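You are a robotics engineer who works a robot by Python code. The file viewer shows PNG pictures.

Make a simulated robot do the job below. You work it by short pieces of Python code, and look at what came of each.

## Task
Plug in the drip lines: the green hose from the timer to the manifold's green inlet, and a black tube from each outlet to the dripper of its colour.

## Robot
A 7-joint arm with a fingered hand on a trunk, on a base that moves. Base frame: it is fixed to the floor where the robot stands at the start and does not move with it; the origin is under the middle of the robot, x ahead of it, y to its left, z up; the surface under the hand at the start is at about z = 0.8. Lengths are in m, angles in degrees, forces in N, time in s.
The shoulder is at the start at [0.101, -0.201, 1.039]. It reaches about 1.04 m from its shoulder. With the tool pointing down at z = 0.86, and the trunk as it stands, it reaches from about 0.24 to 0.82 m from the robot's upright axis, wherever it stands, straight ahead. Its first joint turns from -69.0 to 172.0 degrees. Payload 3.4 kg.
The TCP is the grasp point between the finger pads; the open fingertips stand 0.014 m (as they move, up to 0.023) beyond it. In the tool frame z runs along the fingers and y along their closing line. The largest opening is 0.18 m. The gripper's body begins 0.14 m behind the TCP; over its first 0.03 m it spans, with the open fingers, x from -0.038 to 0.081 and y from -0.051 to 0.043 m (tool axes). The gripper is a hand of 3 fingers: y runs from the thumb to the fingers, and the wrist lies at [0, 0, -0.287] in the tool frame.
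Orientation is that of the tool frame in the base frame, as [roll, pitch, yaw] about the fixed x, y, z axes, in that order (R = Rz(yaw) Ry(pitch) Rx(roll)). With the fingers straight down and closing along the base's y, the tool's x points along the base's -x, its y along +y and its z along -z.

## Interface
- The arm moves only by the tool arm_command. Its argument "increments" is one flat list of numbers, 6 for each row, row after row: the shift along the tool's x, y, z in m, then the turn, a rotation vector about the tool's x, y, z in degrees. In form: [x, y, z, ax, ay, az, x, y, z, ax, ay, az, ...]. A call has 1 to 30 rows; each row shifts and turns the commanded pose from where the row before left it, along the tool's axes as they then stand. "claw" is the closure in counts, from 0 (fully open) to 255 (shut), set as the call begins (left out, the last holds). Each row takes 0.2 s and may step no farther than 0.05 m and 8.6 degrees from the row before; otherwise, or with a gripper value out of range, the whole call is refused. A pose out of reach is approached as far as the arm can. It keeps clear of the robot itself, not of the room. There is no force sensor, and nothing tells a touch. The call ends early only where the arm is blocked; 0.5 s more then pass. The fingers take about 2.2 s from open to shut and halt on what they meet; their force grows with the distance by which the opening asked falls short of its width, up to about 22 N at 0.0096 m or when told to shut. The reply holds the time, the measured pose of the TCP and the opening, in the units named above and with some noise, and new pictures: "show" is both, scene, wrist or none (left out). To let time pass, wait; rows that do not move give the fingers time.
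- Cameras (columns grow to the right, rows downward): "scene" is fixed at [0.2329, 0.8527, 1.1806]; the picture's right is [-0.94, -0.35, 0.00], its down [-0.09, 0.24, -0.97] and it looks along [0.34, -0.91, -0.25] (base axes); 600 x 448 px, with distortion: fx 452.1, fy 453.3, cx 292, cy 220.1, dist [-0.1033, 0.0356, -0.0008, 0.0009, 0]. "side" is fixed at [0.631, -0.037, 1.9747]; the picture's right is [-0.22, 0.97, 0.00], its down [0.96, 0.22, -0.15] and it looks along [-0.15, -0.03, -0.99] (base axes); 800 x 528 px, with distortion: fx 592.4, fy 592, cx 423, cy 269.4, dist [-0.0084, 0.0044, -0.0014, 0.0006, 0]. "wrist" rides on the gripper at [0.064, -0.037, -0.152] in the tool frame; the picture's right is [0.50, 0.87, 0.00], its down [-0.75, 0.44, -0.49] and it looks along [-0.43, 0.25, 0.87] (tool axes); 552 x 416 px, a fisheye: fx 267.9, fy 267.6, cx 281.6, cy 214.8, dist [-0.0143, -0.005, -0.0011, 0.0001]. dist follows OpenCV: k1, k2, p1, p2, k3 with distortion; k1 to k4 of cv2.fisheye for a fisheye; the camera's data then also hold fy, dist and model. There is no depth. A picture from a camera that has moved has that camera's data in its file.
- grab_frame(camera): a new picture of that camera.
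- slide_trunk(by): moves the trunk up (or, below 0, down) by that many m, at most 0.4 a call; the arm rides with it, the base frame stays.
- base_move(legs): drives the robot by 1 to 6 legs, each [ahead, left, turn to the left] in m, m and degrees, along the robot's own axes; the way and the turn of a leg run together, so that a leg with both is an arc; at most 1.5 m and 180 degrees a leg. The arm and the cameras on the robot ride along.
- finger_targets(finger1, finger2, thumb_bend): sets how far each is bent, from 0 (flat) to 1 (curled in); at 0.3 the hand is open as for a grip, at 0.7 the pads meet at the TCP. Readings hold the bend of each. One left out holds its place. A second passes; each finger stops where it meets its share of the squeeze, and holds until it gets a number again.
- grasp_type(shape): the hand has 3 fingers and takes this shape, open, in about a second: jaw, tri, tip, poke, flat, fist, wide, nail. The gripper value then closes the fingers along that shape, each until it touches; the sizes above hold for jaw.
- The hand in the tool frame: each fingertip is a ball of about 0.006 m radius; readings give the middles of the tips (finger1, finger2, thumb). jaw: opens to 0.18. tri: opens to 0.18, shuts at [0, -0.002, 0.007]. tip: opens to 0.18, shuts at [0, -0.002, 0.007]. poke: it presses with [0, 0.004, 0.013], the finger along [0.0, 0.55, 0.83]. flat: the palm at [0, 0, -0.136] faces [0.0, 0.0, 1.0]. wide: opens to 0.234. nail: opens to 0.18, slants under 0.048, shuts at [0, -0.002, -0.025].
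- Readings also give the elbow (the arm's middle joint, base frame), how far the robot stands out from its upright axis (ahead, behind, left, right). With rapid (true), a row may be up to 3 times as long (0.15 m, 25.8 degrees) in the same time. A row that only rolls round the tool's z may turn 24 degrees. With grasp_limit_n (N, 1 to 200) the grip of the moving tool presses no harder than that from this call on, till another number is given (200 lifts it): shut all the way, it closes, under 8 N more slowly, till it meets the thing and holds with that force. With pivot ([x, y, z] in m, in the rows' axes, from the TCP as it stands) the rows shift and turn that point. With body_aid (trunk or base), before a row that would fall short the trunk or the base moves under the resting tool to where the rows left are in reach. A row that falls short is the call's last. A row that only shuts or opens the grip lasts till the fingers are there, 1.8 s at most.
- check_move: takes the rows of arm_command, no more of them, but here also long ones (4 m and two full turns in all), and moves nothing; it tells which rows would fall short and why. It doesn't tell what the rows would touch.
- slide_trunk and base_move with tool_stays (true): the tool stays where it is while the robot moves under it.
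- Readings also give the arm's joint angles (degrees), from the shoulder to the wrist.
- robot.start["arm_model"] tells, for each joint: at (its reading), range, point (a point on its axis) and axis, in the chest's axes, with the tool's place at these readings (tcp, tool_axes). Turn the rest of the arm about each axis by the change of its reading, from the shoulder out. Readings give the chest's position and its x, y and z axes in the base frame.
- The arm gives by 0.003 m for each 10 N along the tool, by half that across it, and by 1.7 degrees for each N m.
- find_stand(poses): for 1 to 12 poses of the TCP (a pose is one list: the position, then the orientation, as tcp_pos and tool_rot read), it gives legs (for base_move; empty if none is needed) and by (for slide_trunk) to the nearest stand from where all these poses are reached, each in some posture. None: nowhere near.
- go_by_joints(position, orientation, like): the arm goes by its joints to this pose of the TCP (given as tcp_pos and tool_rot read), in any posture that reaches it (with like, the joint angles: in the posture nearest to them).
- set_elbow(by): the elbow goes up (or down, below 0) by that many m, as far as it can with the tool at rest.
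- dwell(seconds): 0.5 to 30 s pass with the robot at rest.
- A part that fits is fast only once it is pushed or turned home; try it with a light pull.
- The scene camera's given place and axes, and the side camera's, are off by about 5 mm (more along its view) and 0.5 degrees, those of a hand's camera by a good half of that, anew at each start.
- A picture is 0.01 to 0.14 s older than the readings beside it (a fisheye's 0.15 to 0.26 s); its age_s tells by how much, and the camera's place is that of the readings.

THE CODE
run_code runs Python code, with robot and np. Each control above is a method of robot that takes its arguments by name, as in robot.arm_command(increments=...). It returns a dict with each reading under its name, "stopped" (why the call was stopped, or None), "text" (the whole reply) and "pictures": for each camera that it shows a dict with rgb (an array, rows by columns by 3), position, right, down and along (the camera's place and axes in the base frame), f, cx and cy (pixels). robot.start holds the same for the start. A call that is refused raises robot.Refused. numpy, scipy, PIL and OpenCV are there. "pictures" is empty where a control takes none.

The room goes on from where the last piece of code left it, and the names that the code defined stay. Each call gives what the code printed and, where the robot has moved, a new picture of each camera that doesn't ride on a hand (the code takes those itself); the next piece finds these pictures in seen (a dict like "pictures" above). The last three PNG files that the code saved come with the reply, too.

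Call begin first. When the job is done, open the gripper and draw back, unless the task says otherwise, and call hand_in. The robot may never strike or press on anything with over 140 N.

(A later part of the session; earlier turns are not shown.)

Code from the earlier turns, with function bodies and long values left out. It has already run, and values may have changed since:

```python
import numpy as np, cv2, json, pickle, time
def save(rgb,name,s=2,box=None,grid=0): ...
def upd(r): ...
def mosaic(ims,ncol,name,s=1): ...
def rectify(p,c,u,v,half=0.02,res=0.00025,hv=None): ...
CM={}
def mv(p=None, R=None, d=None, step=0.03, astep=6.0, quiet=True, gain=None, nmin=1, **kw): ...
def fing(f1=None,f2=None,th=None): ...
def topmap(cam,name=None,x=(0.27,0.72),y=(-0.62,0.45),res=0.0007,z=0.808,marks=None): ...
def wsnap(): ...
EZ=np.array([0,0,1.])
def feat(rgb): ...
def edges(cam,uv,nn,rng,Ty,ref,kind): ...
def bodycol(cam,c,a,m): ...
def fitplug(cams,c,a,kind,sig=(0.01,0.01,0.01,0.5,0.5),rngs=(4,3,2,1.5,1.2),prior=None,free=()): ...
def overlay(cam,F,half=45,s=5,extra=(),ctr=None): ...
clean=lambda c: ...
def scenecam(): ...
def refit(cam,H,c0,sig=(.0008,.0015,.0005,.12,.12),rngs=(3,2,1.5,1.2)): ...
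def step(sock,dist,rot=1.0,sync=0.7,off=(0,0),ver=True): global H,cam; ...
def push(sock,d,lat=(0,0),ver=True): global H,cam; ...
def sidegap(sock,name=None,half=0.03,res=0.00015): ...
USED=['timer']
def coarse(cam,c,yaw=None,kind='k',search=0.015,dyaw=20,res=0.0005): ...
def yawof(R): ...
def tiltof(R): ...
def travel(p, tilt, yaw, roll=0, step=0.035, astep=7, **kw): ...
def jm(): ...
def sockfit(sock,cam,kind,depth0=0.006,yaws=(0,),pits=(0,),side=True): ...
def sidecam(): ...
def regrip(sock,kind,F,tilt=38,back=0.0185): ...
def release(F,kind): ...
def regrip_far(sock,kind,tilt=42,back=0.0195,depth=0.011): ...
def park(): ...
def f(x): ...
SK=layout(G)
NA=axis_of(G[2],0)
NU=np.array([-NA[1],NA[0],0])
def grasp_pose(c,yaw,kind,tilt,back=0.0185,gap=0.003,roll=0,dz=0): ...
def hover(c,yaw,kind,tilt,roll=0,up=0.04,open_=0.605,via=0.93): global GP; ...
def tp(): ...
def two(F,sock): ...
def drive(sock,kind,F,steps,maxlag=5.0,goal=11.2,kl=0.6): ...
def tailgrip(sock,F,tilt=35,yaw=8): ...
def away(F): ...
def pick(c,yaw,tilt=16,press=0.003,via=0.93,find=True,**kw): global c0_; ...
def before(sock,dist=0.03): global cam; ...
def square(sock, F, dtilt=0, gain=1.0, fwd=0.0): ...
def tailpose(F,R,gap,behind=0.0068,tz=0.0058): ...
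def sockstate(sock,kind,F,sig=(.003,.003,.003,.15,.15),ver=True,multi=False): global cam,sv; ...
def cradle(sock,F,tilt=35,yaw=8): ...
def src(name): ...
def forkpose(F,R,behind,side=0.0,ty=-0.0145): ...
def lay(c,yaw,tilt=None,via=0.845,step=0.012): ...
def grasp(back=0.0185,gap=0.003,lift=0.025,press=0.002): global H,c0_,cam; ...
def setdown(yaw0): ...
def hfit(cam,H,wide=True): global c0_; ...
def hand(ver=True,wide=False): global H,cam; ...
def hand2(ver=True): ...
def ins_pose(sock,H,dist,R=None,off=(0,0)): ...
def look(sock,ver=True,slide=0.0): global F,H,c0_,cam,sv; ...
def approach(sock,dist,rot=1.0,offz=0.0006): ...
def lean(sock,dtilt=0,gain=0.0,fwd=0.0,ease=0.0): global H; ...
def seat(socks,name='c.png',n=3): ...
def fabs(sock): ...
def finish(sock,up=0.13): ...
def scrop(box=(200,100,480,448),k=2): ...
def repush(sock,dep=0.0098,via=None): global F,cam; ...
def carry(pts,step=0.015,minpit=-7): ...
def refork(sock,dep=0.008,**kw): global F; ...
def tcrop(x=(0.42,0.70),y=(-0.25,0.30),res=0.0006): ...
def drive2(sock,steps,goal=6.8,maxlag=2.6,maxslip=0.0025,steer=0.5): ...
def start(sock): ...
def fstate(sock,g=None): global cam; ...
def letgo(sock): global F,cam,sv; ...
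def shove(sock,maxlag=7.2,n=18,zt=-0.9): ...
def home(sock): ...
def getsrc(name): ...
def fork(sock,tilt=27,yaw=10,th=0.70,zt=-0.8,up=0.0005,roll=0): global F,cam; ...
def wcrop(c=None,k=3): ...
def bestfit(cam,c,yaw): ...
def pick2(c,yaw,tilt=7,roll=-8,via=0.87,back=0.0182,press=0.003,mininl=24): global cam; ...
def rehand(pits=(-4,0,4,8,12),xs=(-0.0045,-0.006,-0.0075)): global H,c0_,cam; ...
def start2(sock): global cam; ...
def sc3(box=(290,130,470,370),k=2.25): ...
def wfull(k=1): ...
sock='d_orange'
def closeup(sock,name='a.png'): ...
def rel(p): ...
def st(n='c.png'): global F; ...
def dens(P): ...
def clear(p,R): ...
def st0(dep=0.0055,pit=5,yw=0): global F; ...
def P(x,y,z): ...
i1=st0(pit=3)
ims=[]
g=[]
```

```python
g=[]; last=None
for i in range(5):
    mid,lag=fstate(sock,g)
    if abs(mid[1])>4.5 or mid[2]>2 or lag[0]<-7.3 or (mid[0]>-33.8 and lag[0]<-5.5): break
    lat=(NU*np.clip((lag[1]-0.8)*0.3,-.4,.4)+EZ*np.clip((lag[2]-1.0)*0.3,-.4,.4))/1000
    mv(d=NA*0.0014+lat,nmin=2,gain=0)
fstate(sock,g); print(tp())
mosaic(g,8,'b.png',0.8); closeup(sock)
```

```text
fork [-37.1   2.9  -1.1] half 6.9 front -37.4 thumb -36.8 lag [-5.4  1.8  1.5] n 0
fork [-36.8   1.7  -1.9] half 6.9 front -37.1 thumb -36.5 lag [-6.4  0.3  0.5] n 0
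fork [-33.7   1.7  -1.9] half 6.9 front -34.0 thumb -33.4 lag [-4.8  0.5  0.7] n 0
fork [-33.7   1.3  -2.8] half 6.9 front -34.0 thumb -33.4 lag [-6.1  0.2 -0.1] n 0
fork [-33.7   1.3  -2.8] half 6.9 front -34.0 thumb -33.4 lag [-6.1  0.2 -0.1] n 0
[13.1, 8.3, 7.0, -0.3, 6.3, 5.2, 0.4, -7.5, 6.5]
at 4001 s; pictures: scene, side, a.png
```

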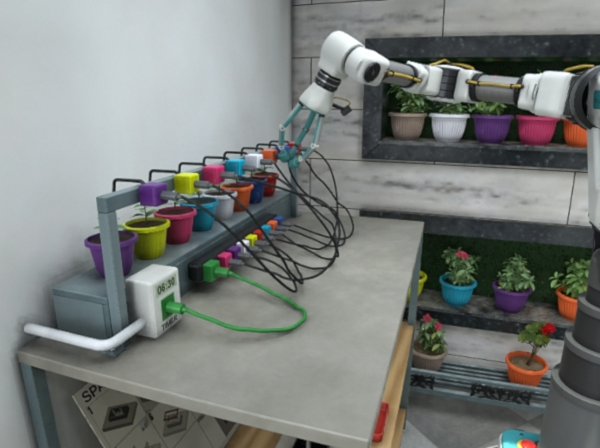

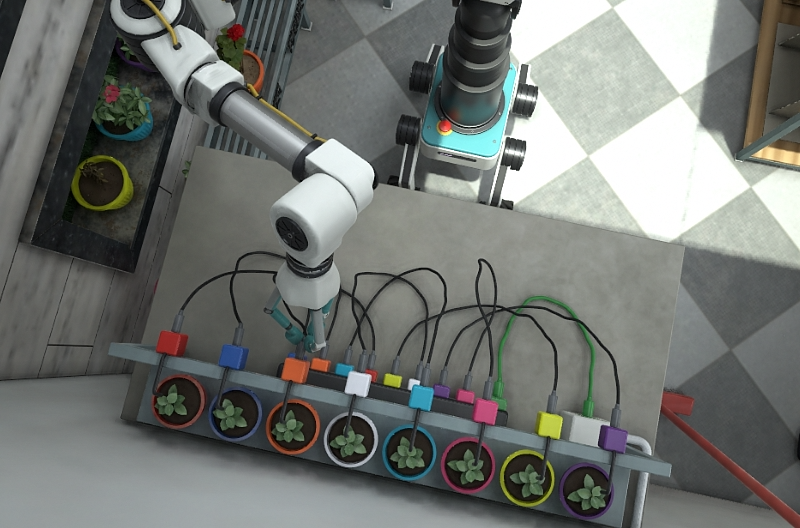

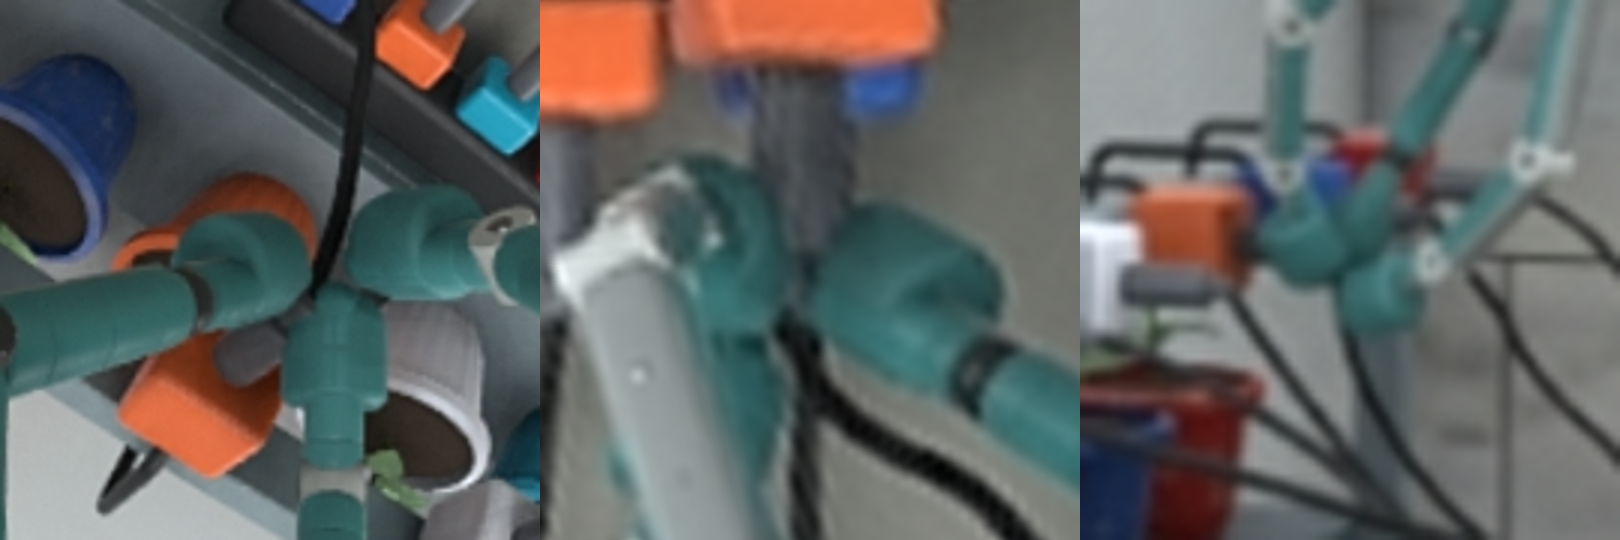

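```python
mv(d=NA*0.001+EZ*0.0005,nmin=2,gain=0); mid,lag=fstate(sock)
mv(d=-NA*(abs(lag[0])-1.3)/1000+NU*lag[1]*0.0007+EZ*lag[2]*0.0005,nmin=4,gain=0); fstate(sock)
fing(th=0.615); mv(d=CM['R']@[0,0.004,0],nmin=3,gain=0); i0=wcrop()
mv(d=[-0.003,0,0.02],step=0.005,gain=0); i1=wcrop()
mv(d=[-0.02,0,0.03],step=0.012,gain=0); i2=wcrop()
if sock not in USED: USED.append(sock)
mosaic([i0,i1,i2],3,'a.png'); seat([sock],'c.png',3)
```

```text
fork [-33.5   1.2  -2.7] half 6.9 front -33.9 thumb -33.2 lag [-7.  -0.  -0.5] n 0
fork [-34.3   1.1  -1.6] half 7.1 front -33.9 thumb -34.7 lag [-2.7 -0.1  0.7] n 0
d_orange tail end 34.9 (contrast 32)
at 4013 s; pictures: scene, side, a.png, c.png
```

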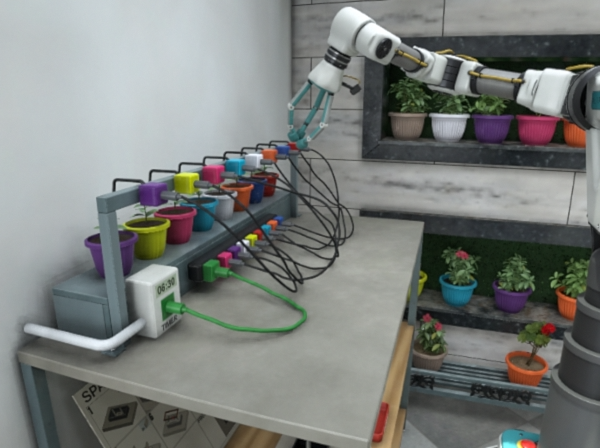

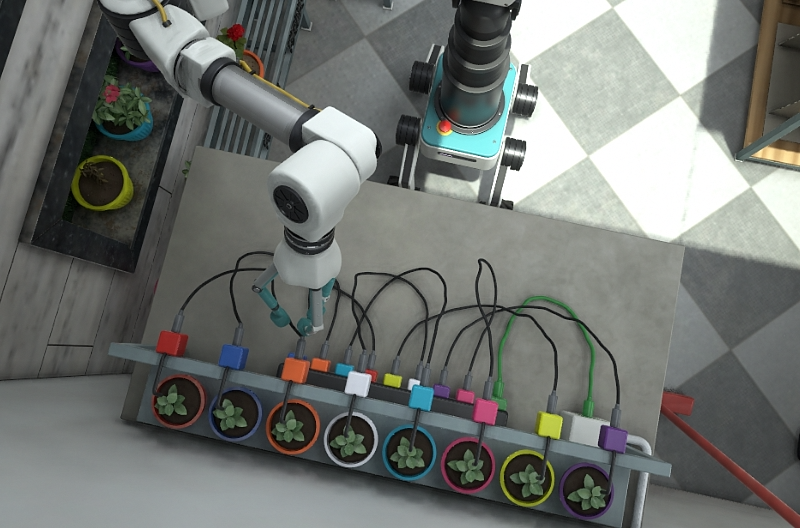

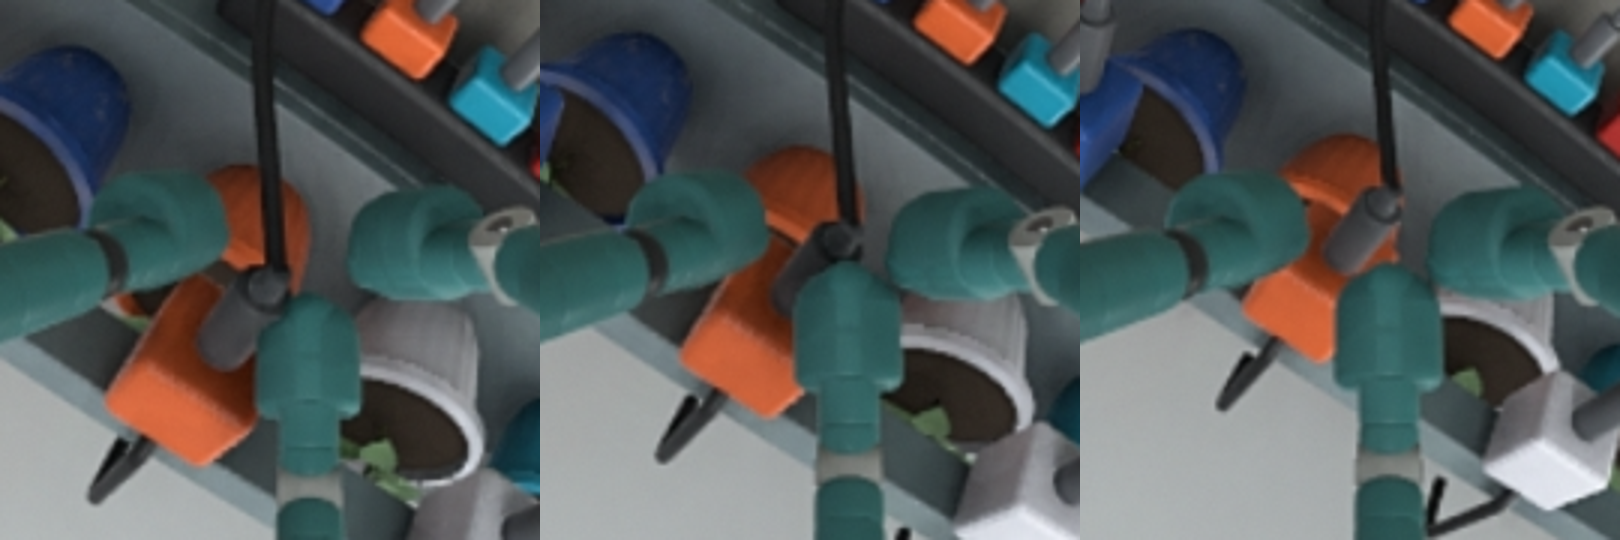

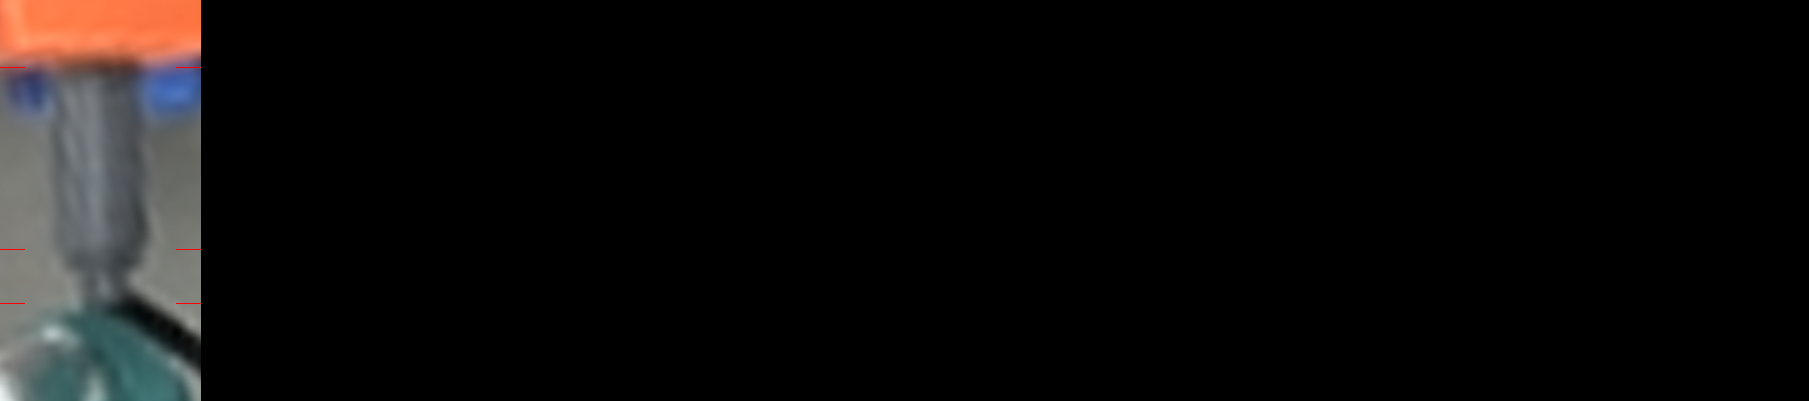

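```python
travel((0.56,-0.225,1.13),20,0,step=0.015)
travel((0.38,-0.45,1.14),5,0,step=0.03)
robot.dwell(seconds=3)
order=['timer','m_green','m_pink','m_purple','m_white','m_yellow','m_red','m_cyan','m_orange','m_blue','d_purple','d_yellow','d_pink','d_cyan','d_white','d_orange','d_blue','d_red']
print(set(order)==set(SK.keys()),set(order)==set(USED))
seat(order,'c.png',6)
topmap(sidecam(),'b.png')
```

```text
True True
timer tail end 35.7 (contrast 25)
m_green tail end 35.2 (contrast 15)
m_pink tail end 36.0 (contrast 48)
m_purple tail end 35.7 (contrast 45)
m_white tail end 35.8 (contrast 57)
m_yellow tail end 35.7 (contrast 63)
m_red tail end 36.1 (contrast 56)
m_cyan tail end 35.4 (contrast 59)
m_orange tail end 35.8 (contrast 55)
m_blue tail end 33.6 (contrast 49)
d_purple tail end 35.4 (contrast 78)
d_yellow tail end 35.7 (contrast 70)
d_pink tail end 35.4 (contrast 60)
d_cyan tail end 35.8 (contrast 73)
d_white tail end 35.2 (contrast 62)
d_orange tail end 35.2 (contrast 53)
d_blue tail end 34.9 (contrast 34)
d_red tail end 35.7 (contrast 48)
at 4022 s; pictures: scene, side, c.png, b.png
```

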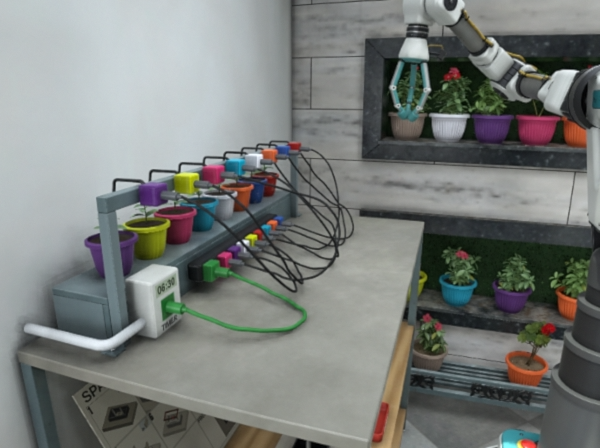

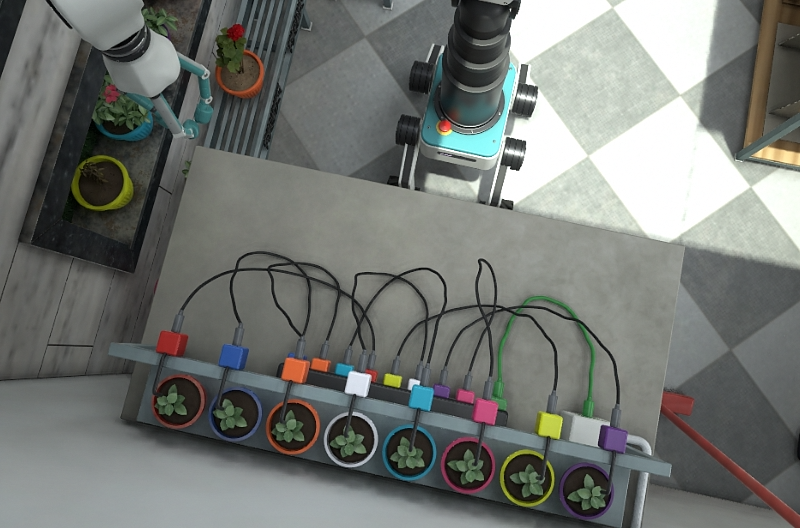

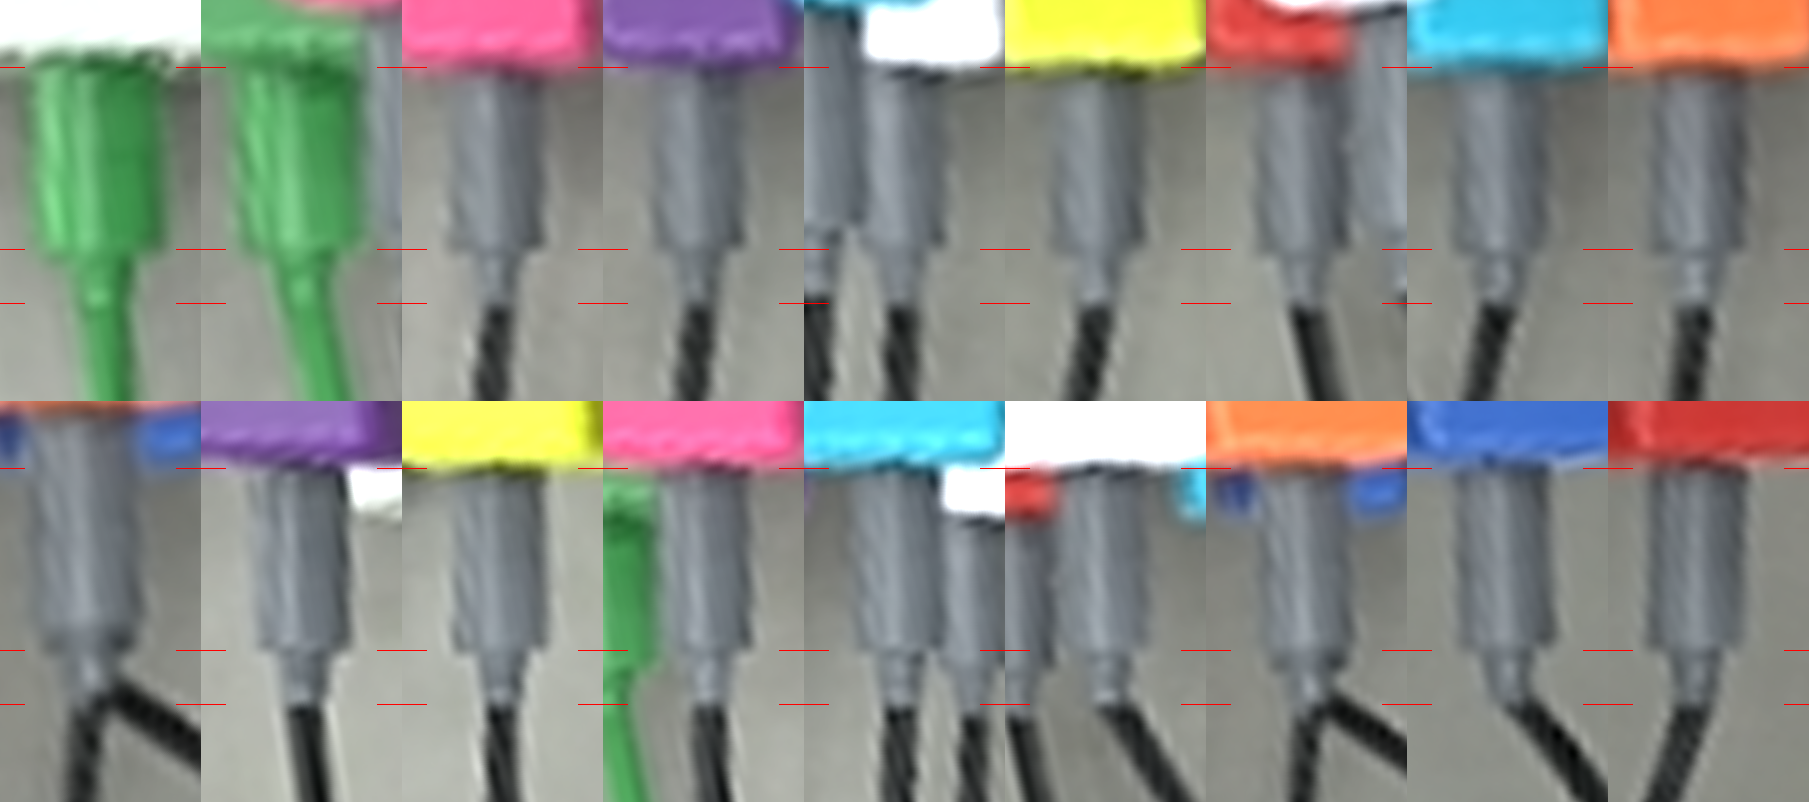

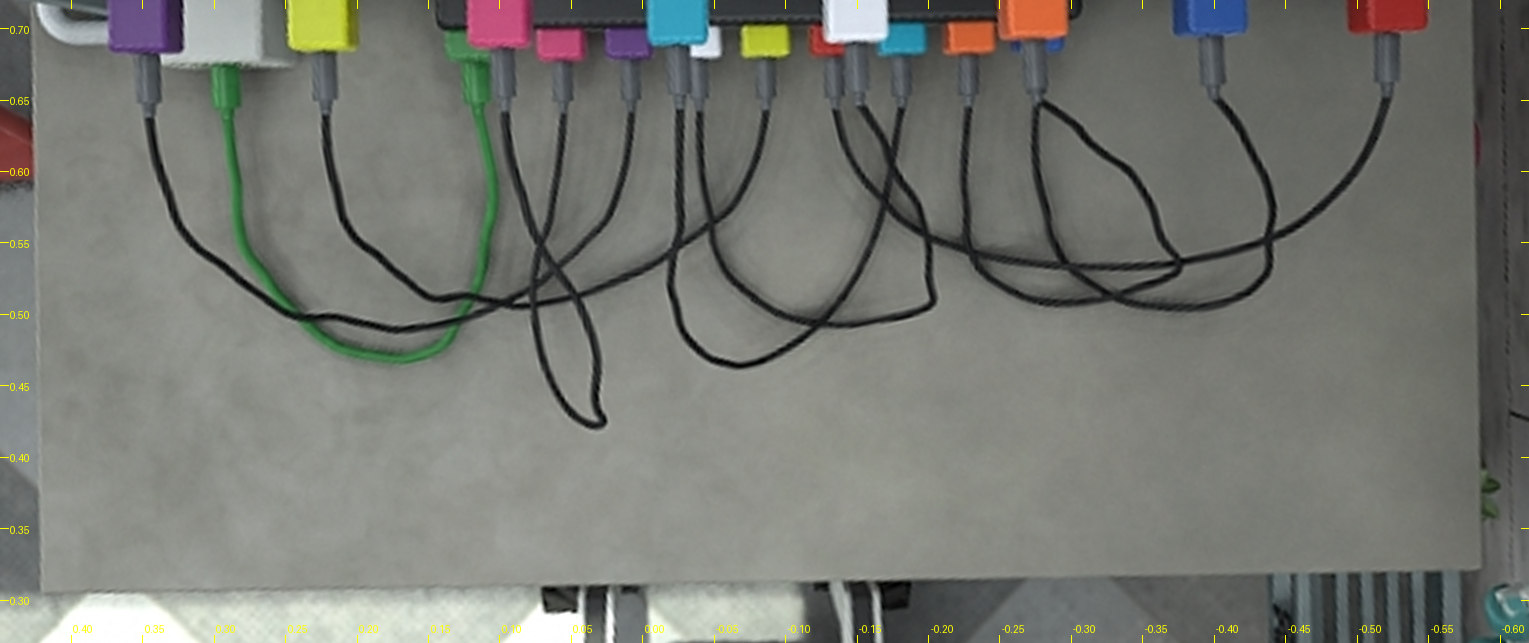

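```python
travel((0.53,-0.335,1.11),5,10,step=0.025)
ims=[]; cs=[wsnap() for i in range(4)]
for s in ['m_blue','m_orange','m_cyan']:
    im=np.mean([rectify(v,SK[s]-NA*0.02,-NU,-NA,0.02,0.00015,0.03).astype(float) for v in cs],0)
    im=np.clip(im*1.3,0,255).astype(np.uint8); h_=im.shape[0]
    for dd in (0,27.4,35.4): im[int((dd-20)/1000/0.00015+h_/2),:25]=(255,0,0); im[int((dd-20)/1000/0.00015+h_/2),-25:]=(255,0,0)
    ims.append(im)
mosaic(ims,3,'a.png',1.3); save(cs[-1]['rgb'],'b.png',2)
```

```text
at 4027 s; pictures: scene, side, a.png, b.png
```

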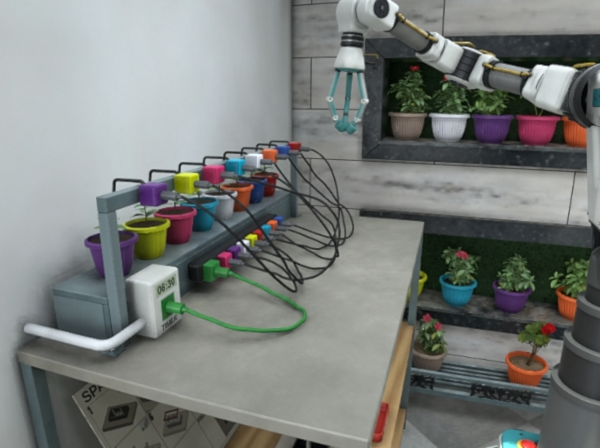

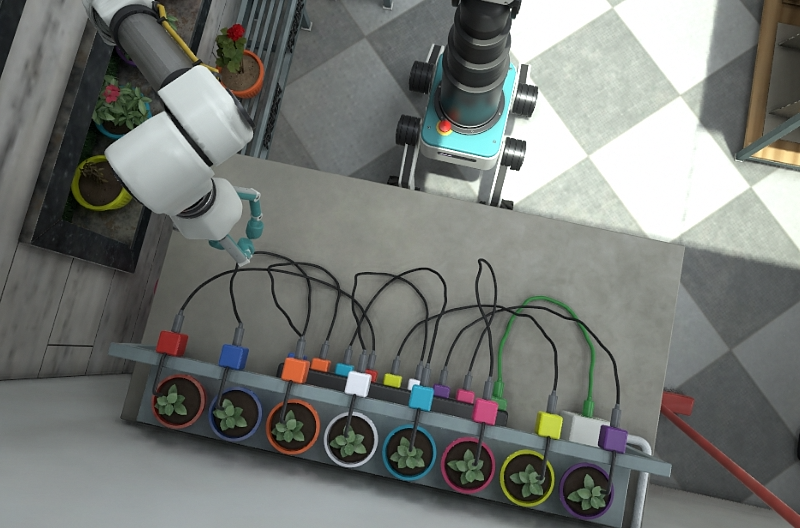

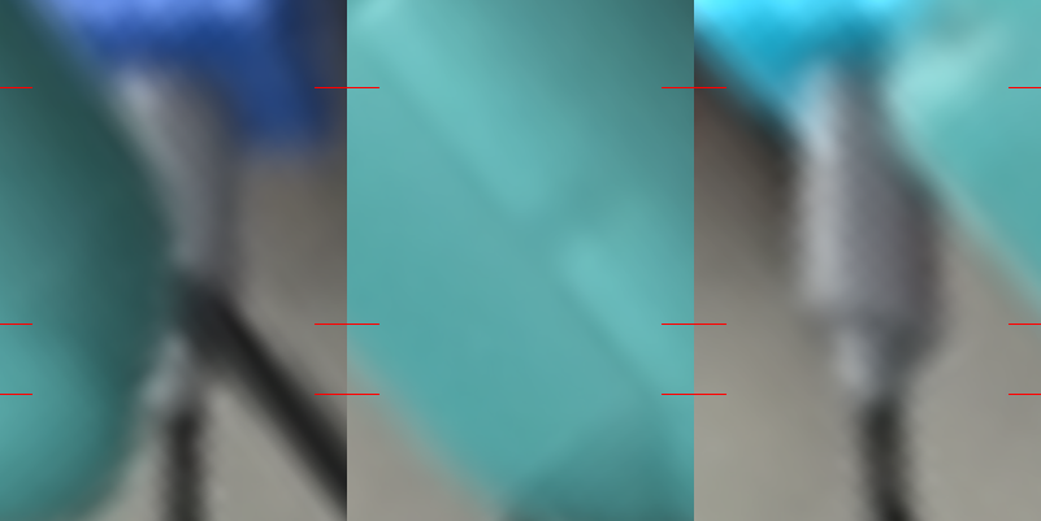

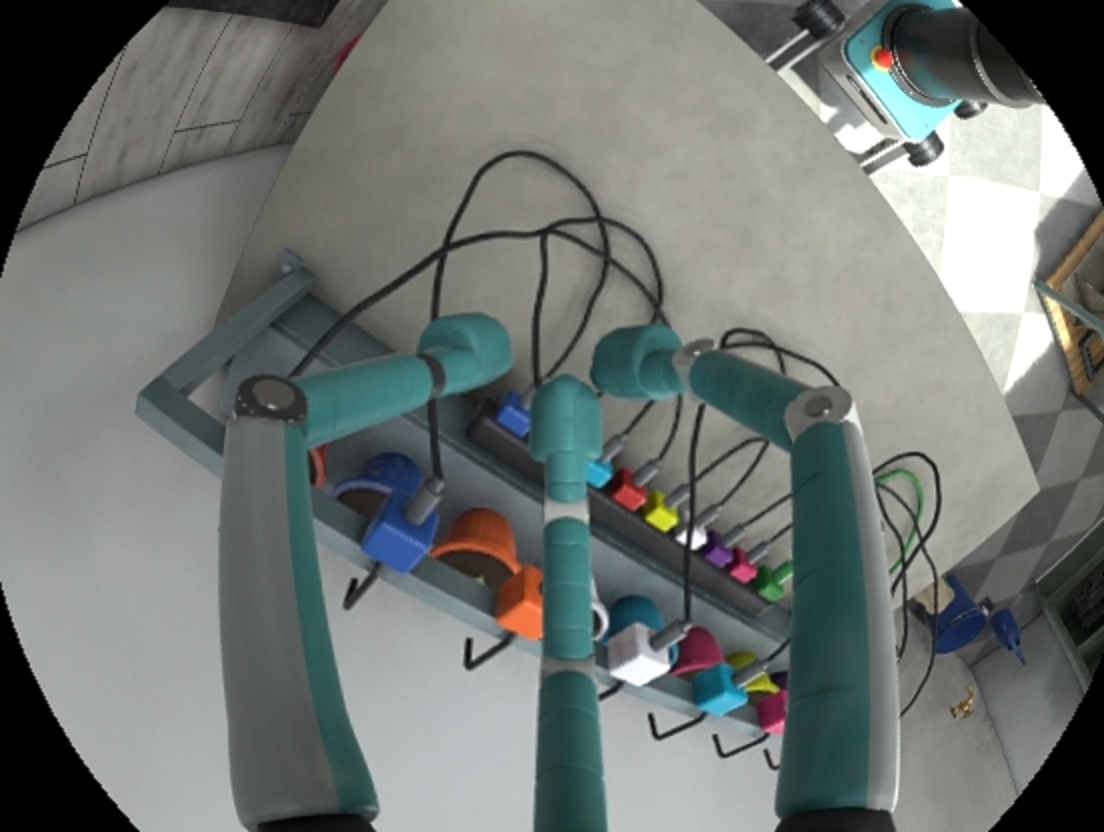

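```python
travel((0.52,-0.37,1.125),5,10,step=0.02)
r=robot.grasp_type(shape='jaw'); upd(r); print(r['width'],tp())
ims=[]; cs=[wsnap() for i in range(4)]
for s in ['m_blue','m_orange','m_cyan','m_red']:
    im=np.mean([rectify(v,SK[s]-NA*0.02,-NU,-NA,0.02,0.00015,0.03).astype(float) for v in cs],0)
    im=np.clip(im*1.3,0,255).astype(np.uint8); h_=im.shape[0]
    for dd in (0,27.4,35.4): im[int((dd-20)/1000/0.00015+h_/2),:25]=(255,0,0); im[int((dd-20)/1000/0.00015+h_/2),-25:]=(255,0,0)
    ims.append(im)
mosaic(ims,4,'a.png',1.3); save(cs[-1]['rgb'],'b.png',2)
```

```text
0.0918 [44.9, 25.7, 8.0, -45.3, 26.5, 7.3, 0.2, -52.6, 8.2]
at 4031 s; pictures: scene, side, a.png, b.png
```

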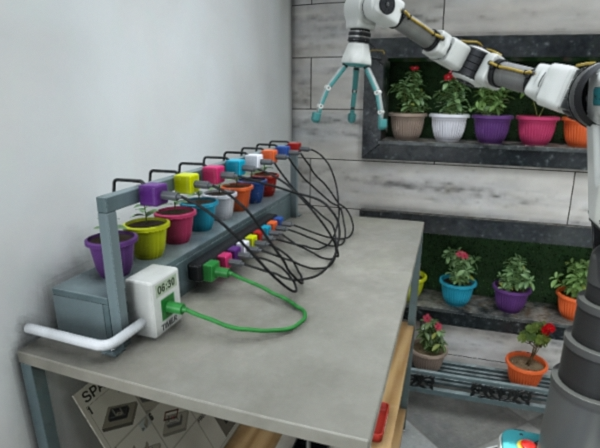

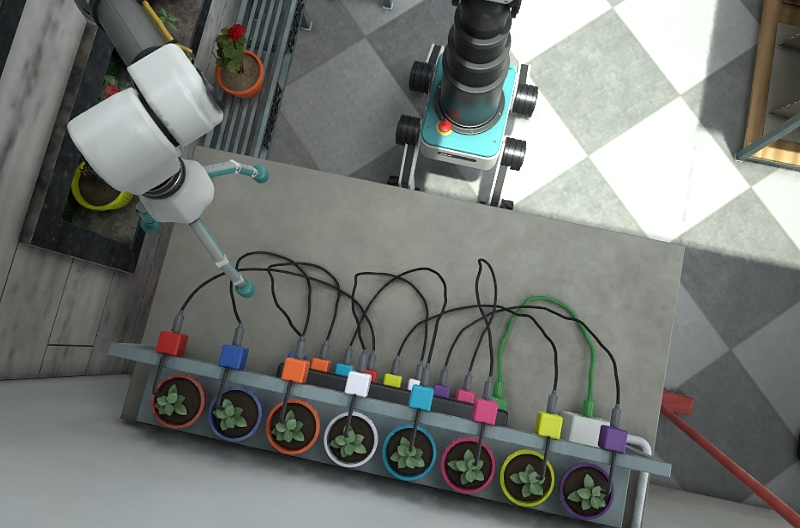

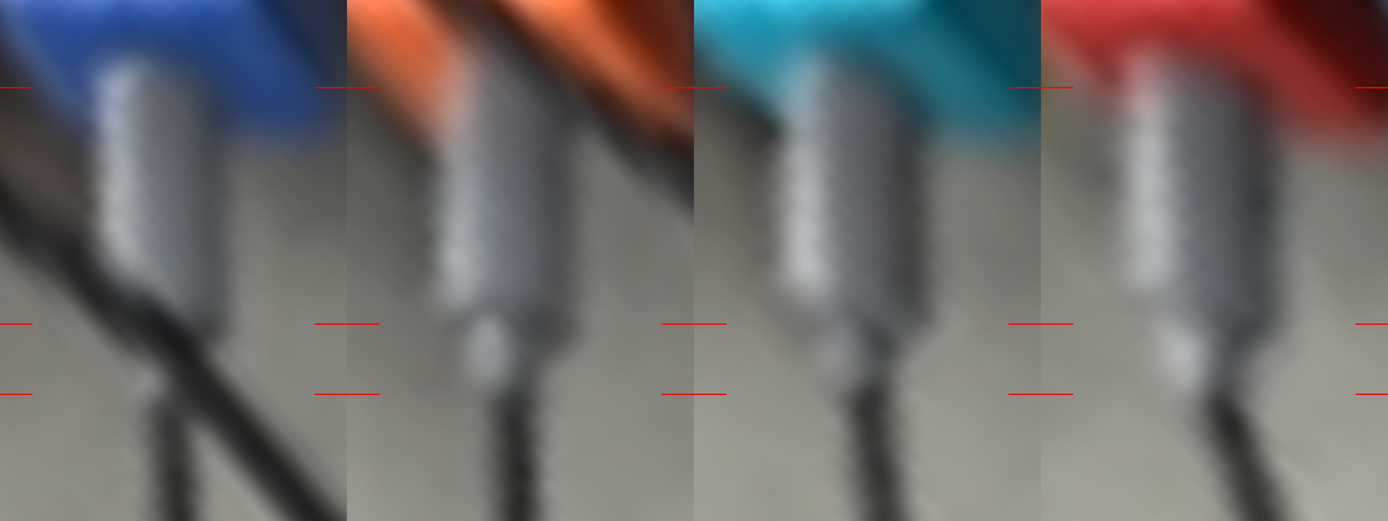

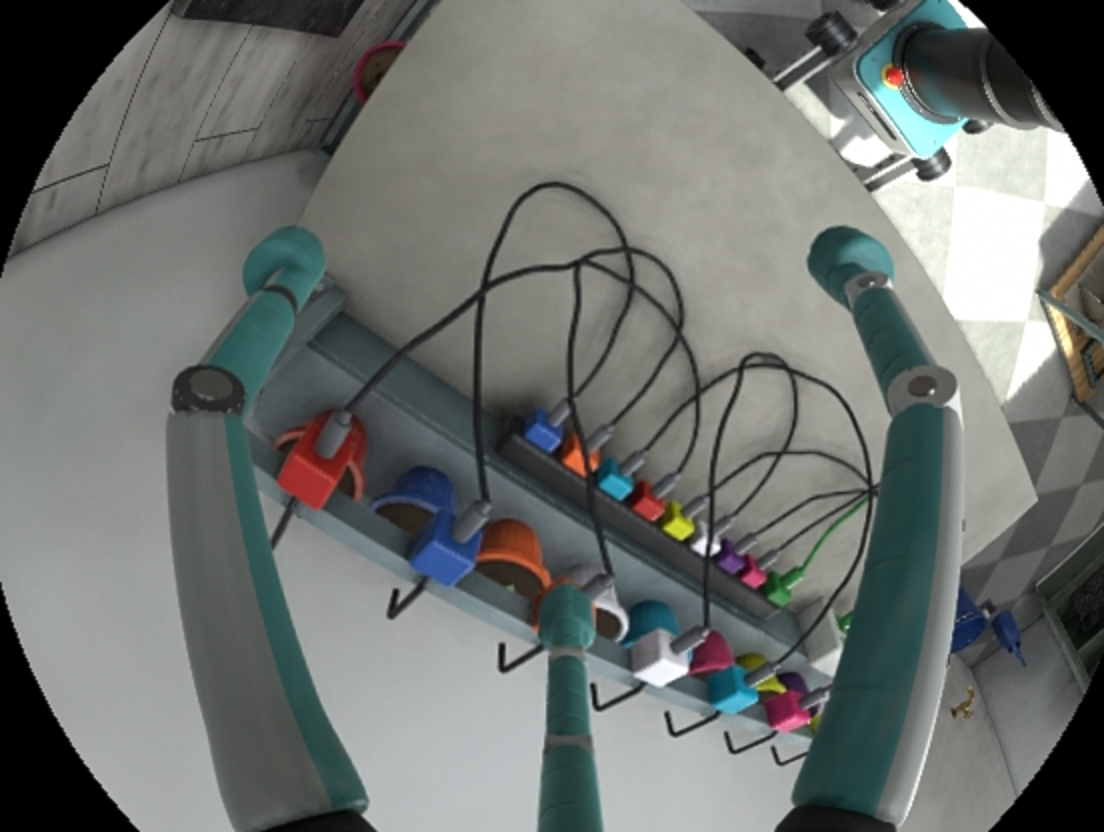

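```python
travel((0.37,-0.40,1.14),3,5,step=0.025)
r=robot.dwell(seconds=5); print(r['width'],r['tcp_pos'])
seat([s for s in order if s!='m_blue'],'c.png',4)
```

```text
0.1798 [0.37, -0.4008, 1.1418]
timer tail end 35.7 (contrast 25)
m_green tail end 35.2 (contrast 15)
m_pink tail end 36.0 (contrast 48)
m_purple tail end 35.7 (contrast 46)
m_white tail end 35.8 (contrast 57)
m_yellow tail end 35.7 (contrast 61)
m_red tail end 36.1 (contrast 56)
m_cyan tail end 35.4 (contrast 58)
m_orange tail end 35.7 (contrast 54)
d_purple tail end 35.4 (contrast 79)
d_yellow tail end 35.7 (contrast 70)
d_pink tail end 35.4 (contrast 60)
d_cyan tail end 35.8 (contrast 75)
d_white tail end 35.4 (contrast 61)
d_orange tail end 35.4 (contrast 53)
d_blue tail end 34.9 (contrast 35)
d_red tail end 35.7 (contrast 46)
at 4039 s; pictures: scene, side, c.png
```

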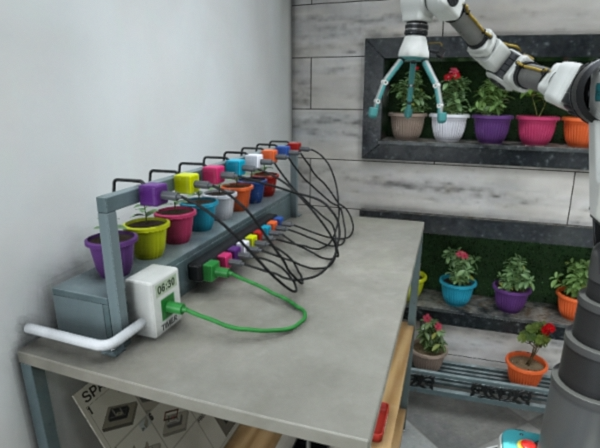

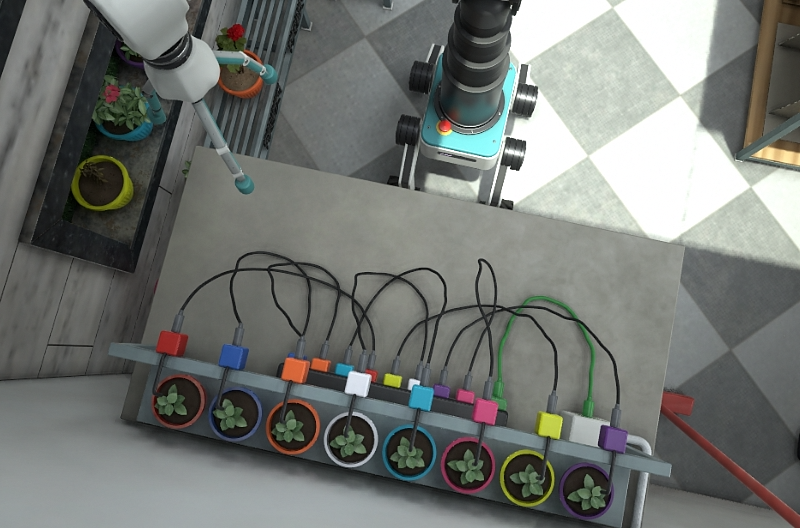

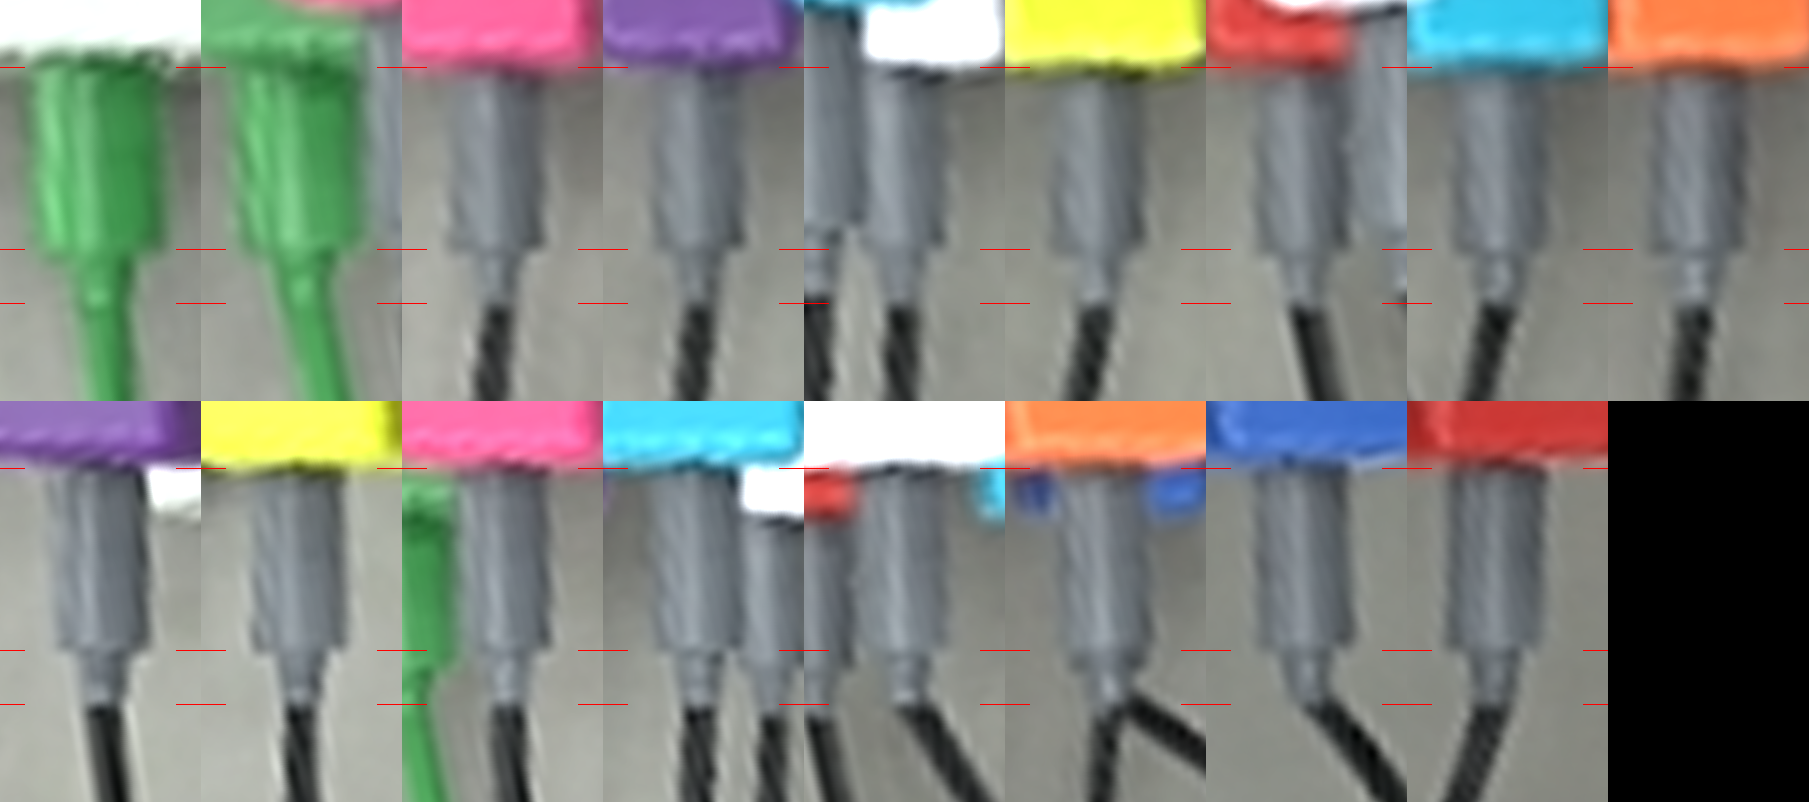

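Request:
hand_in()

```text
Handed in.
```

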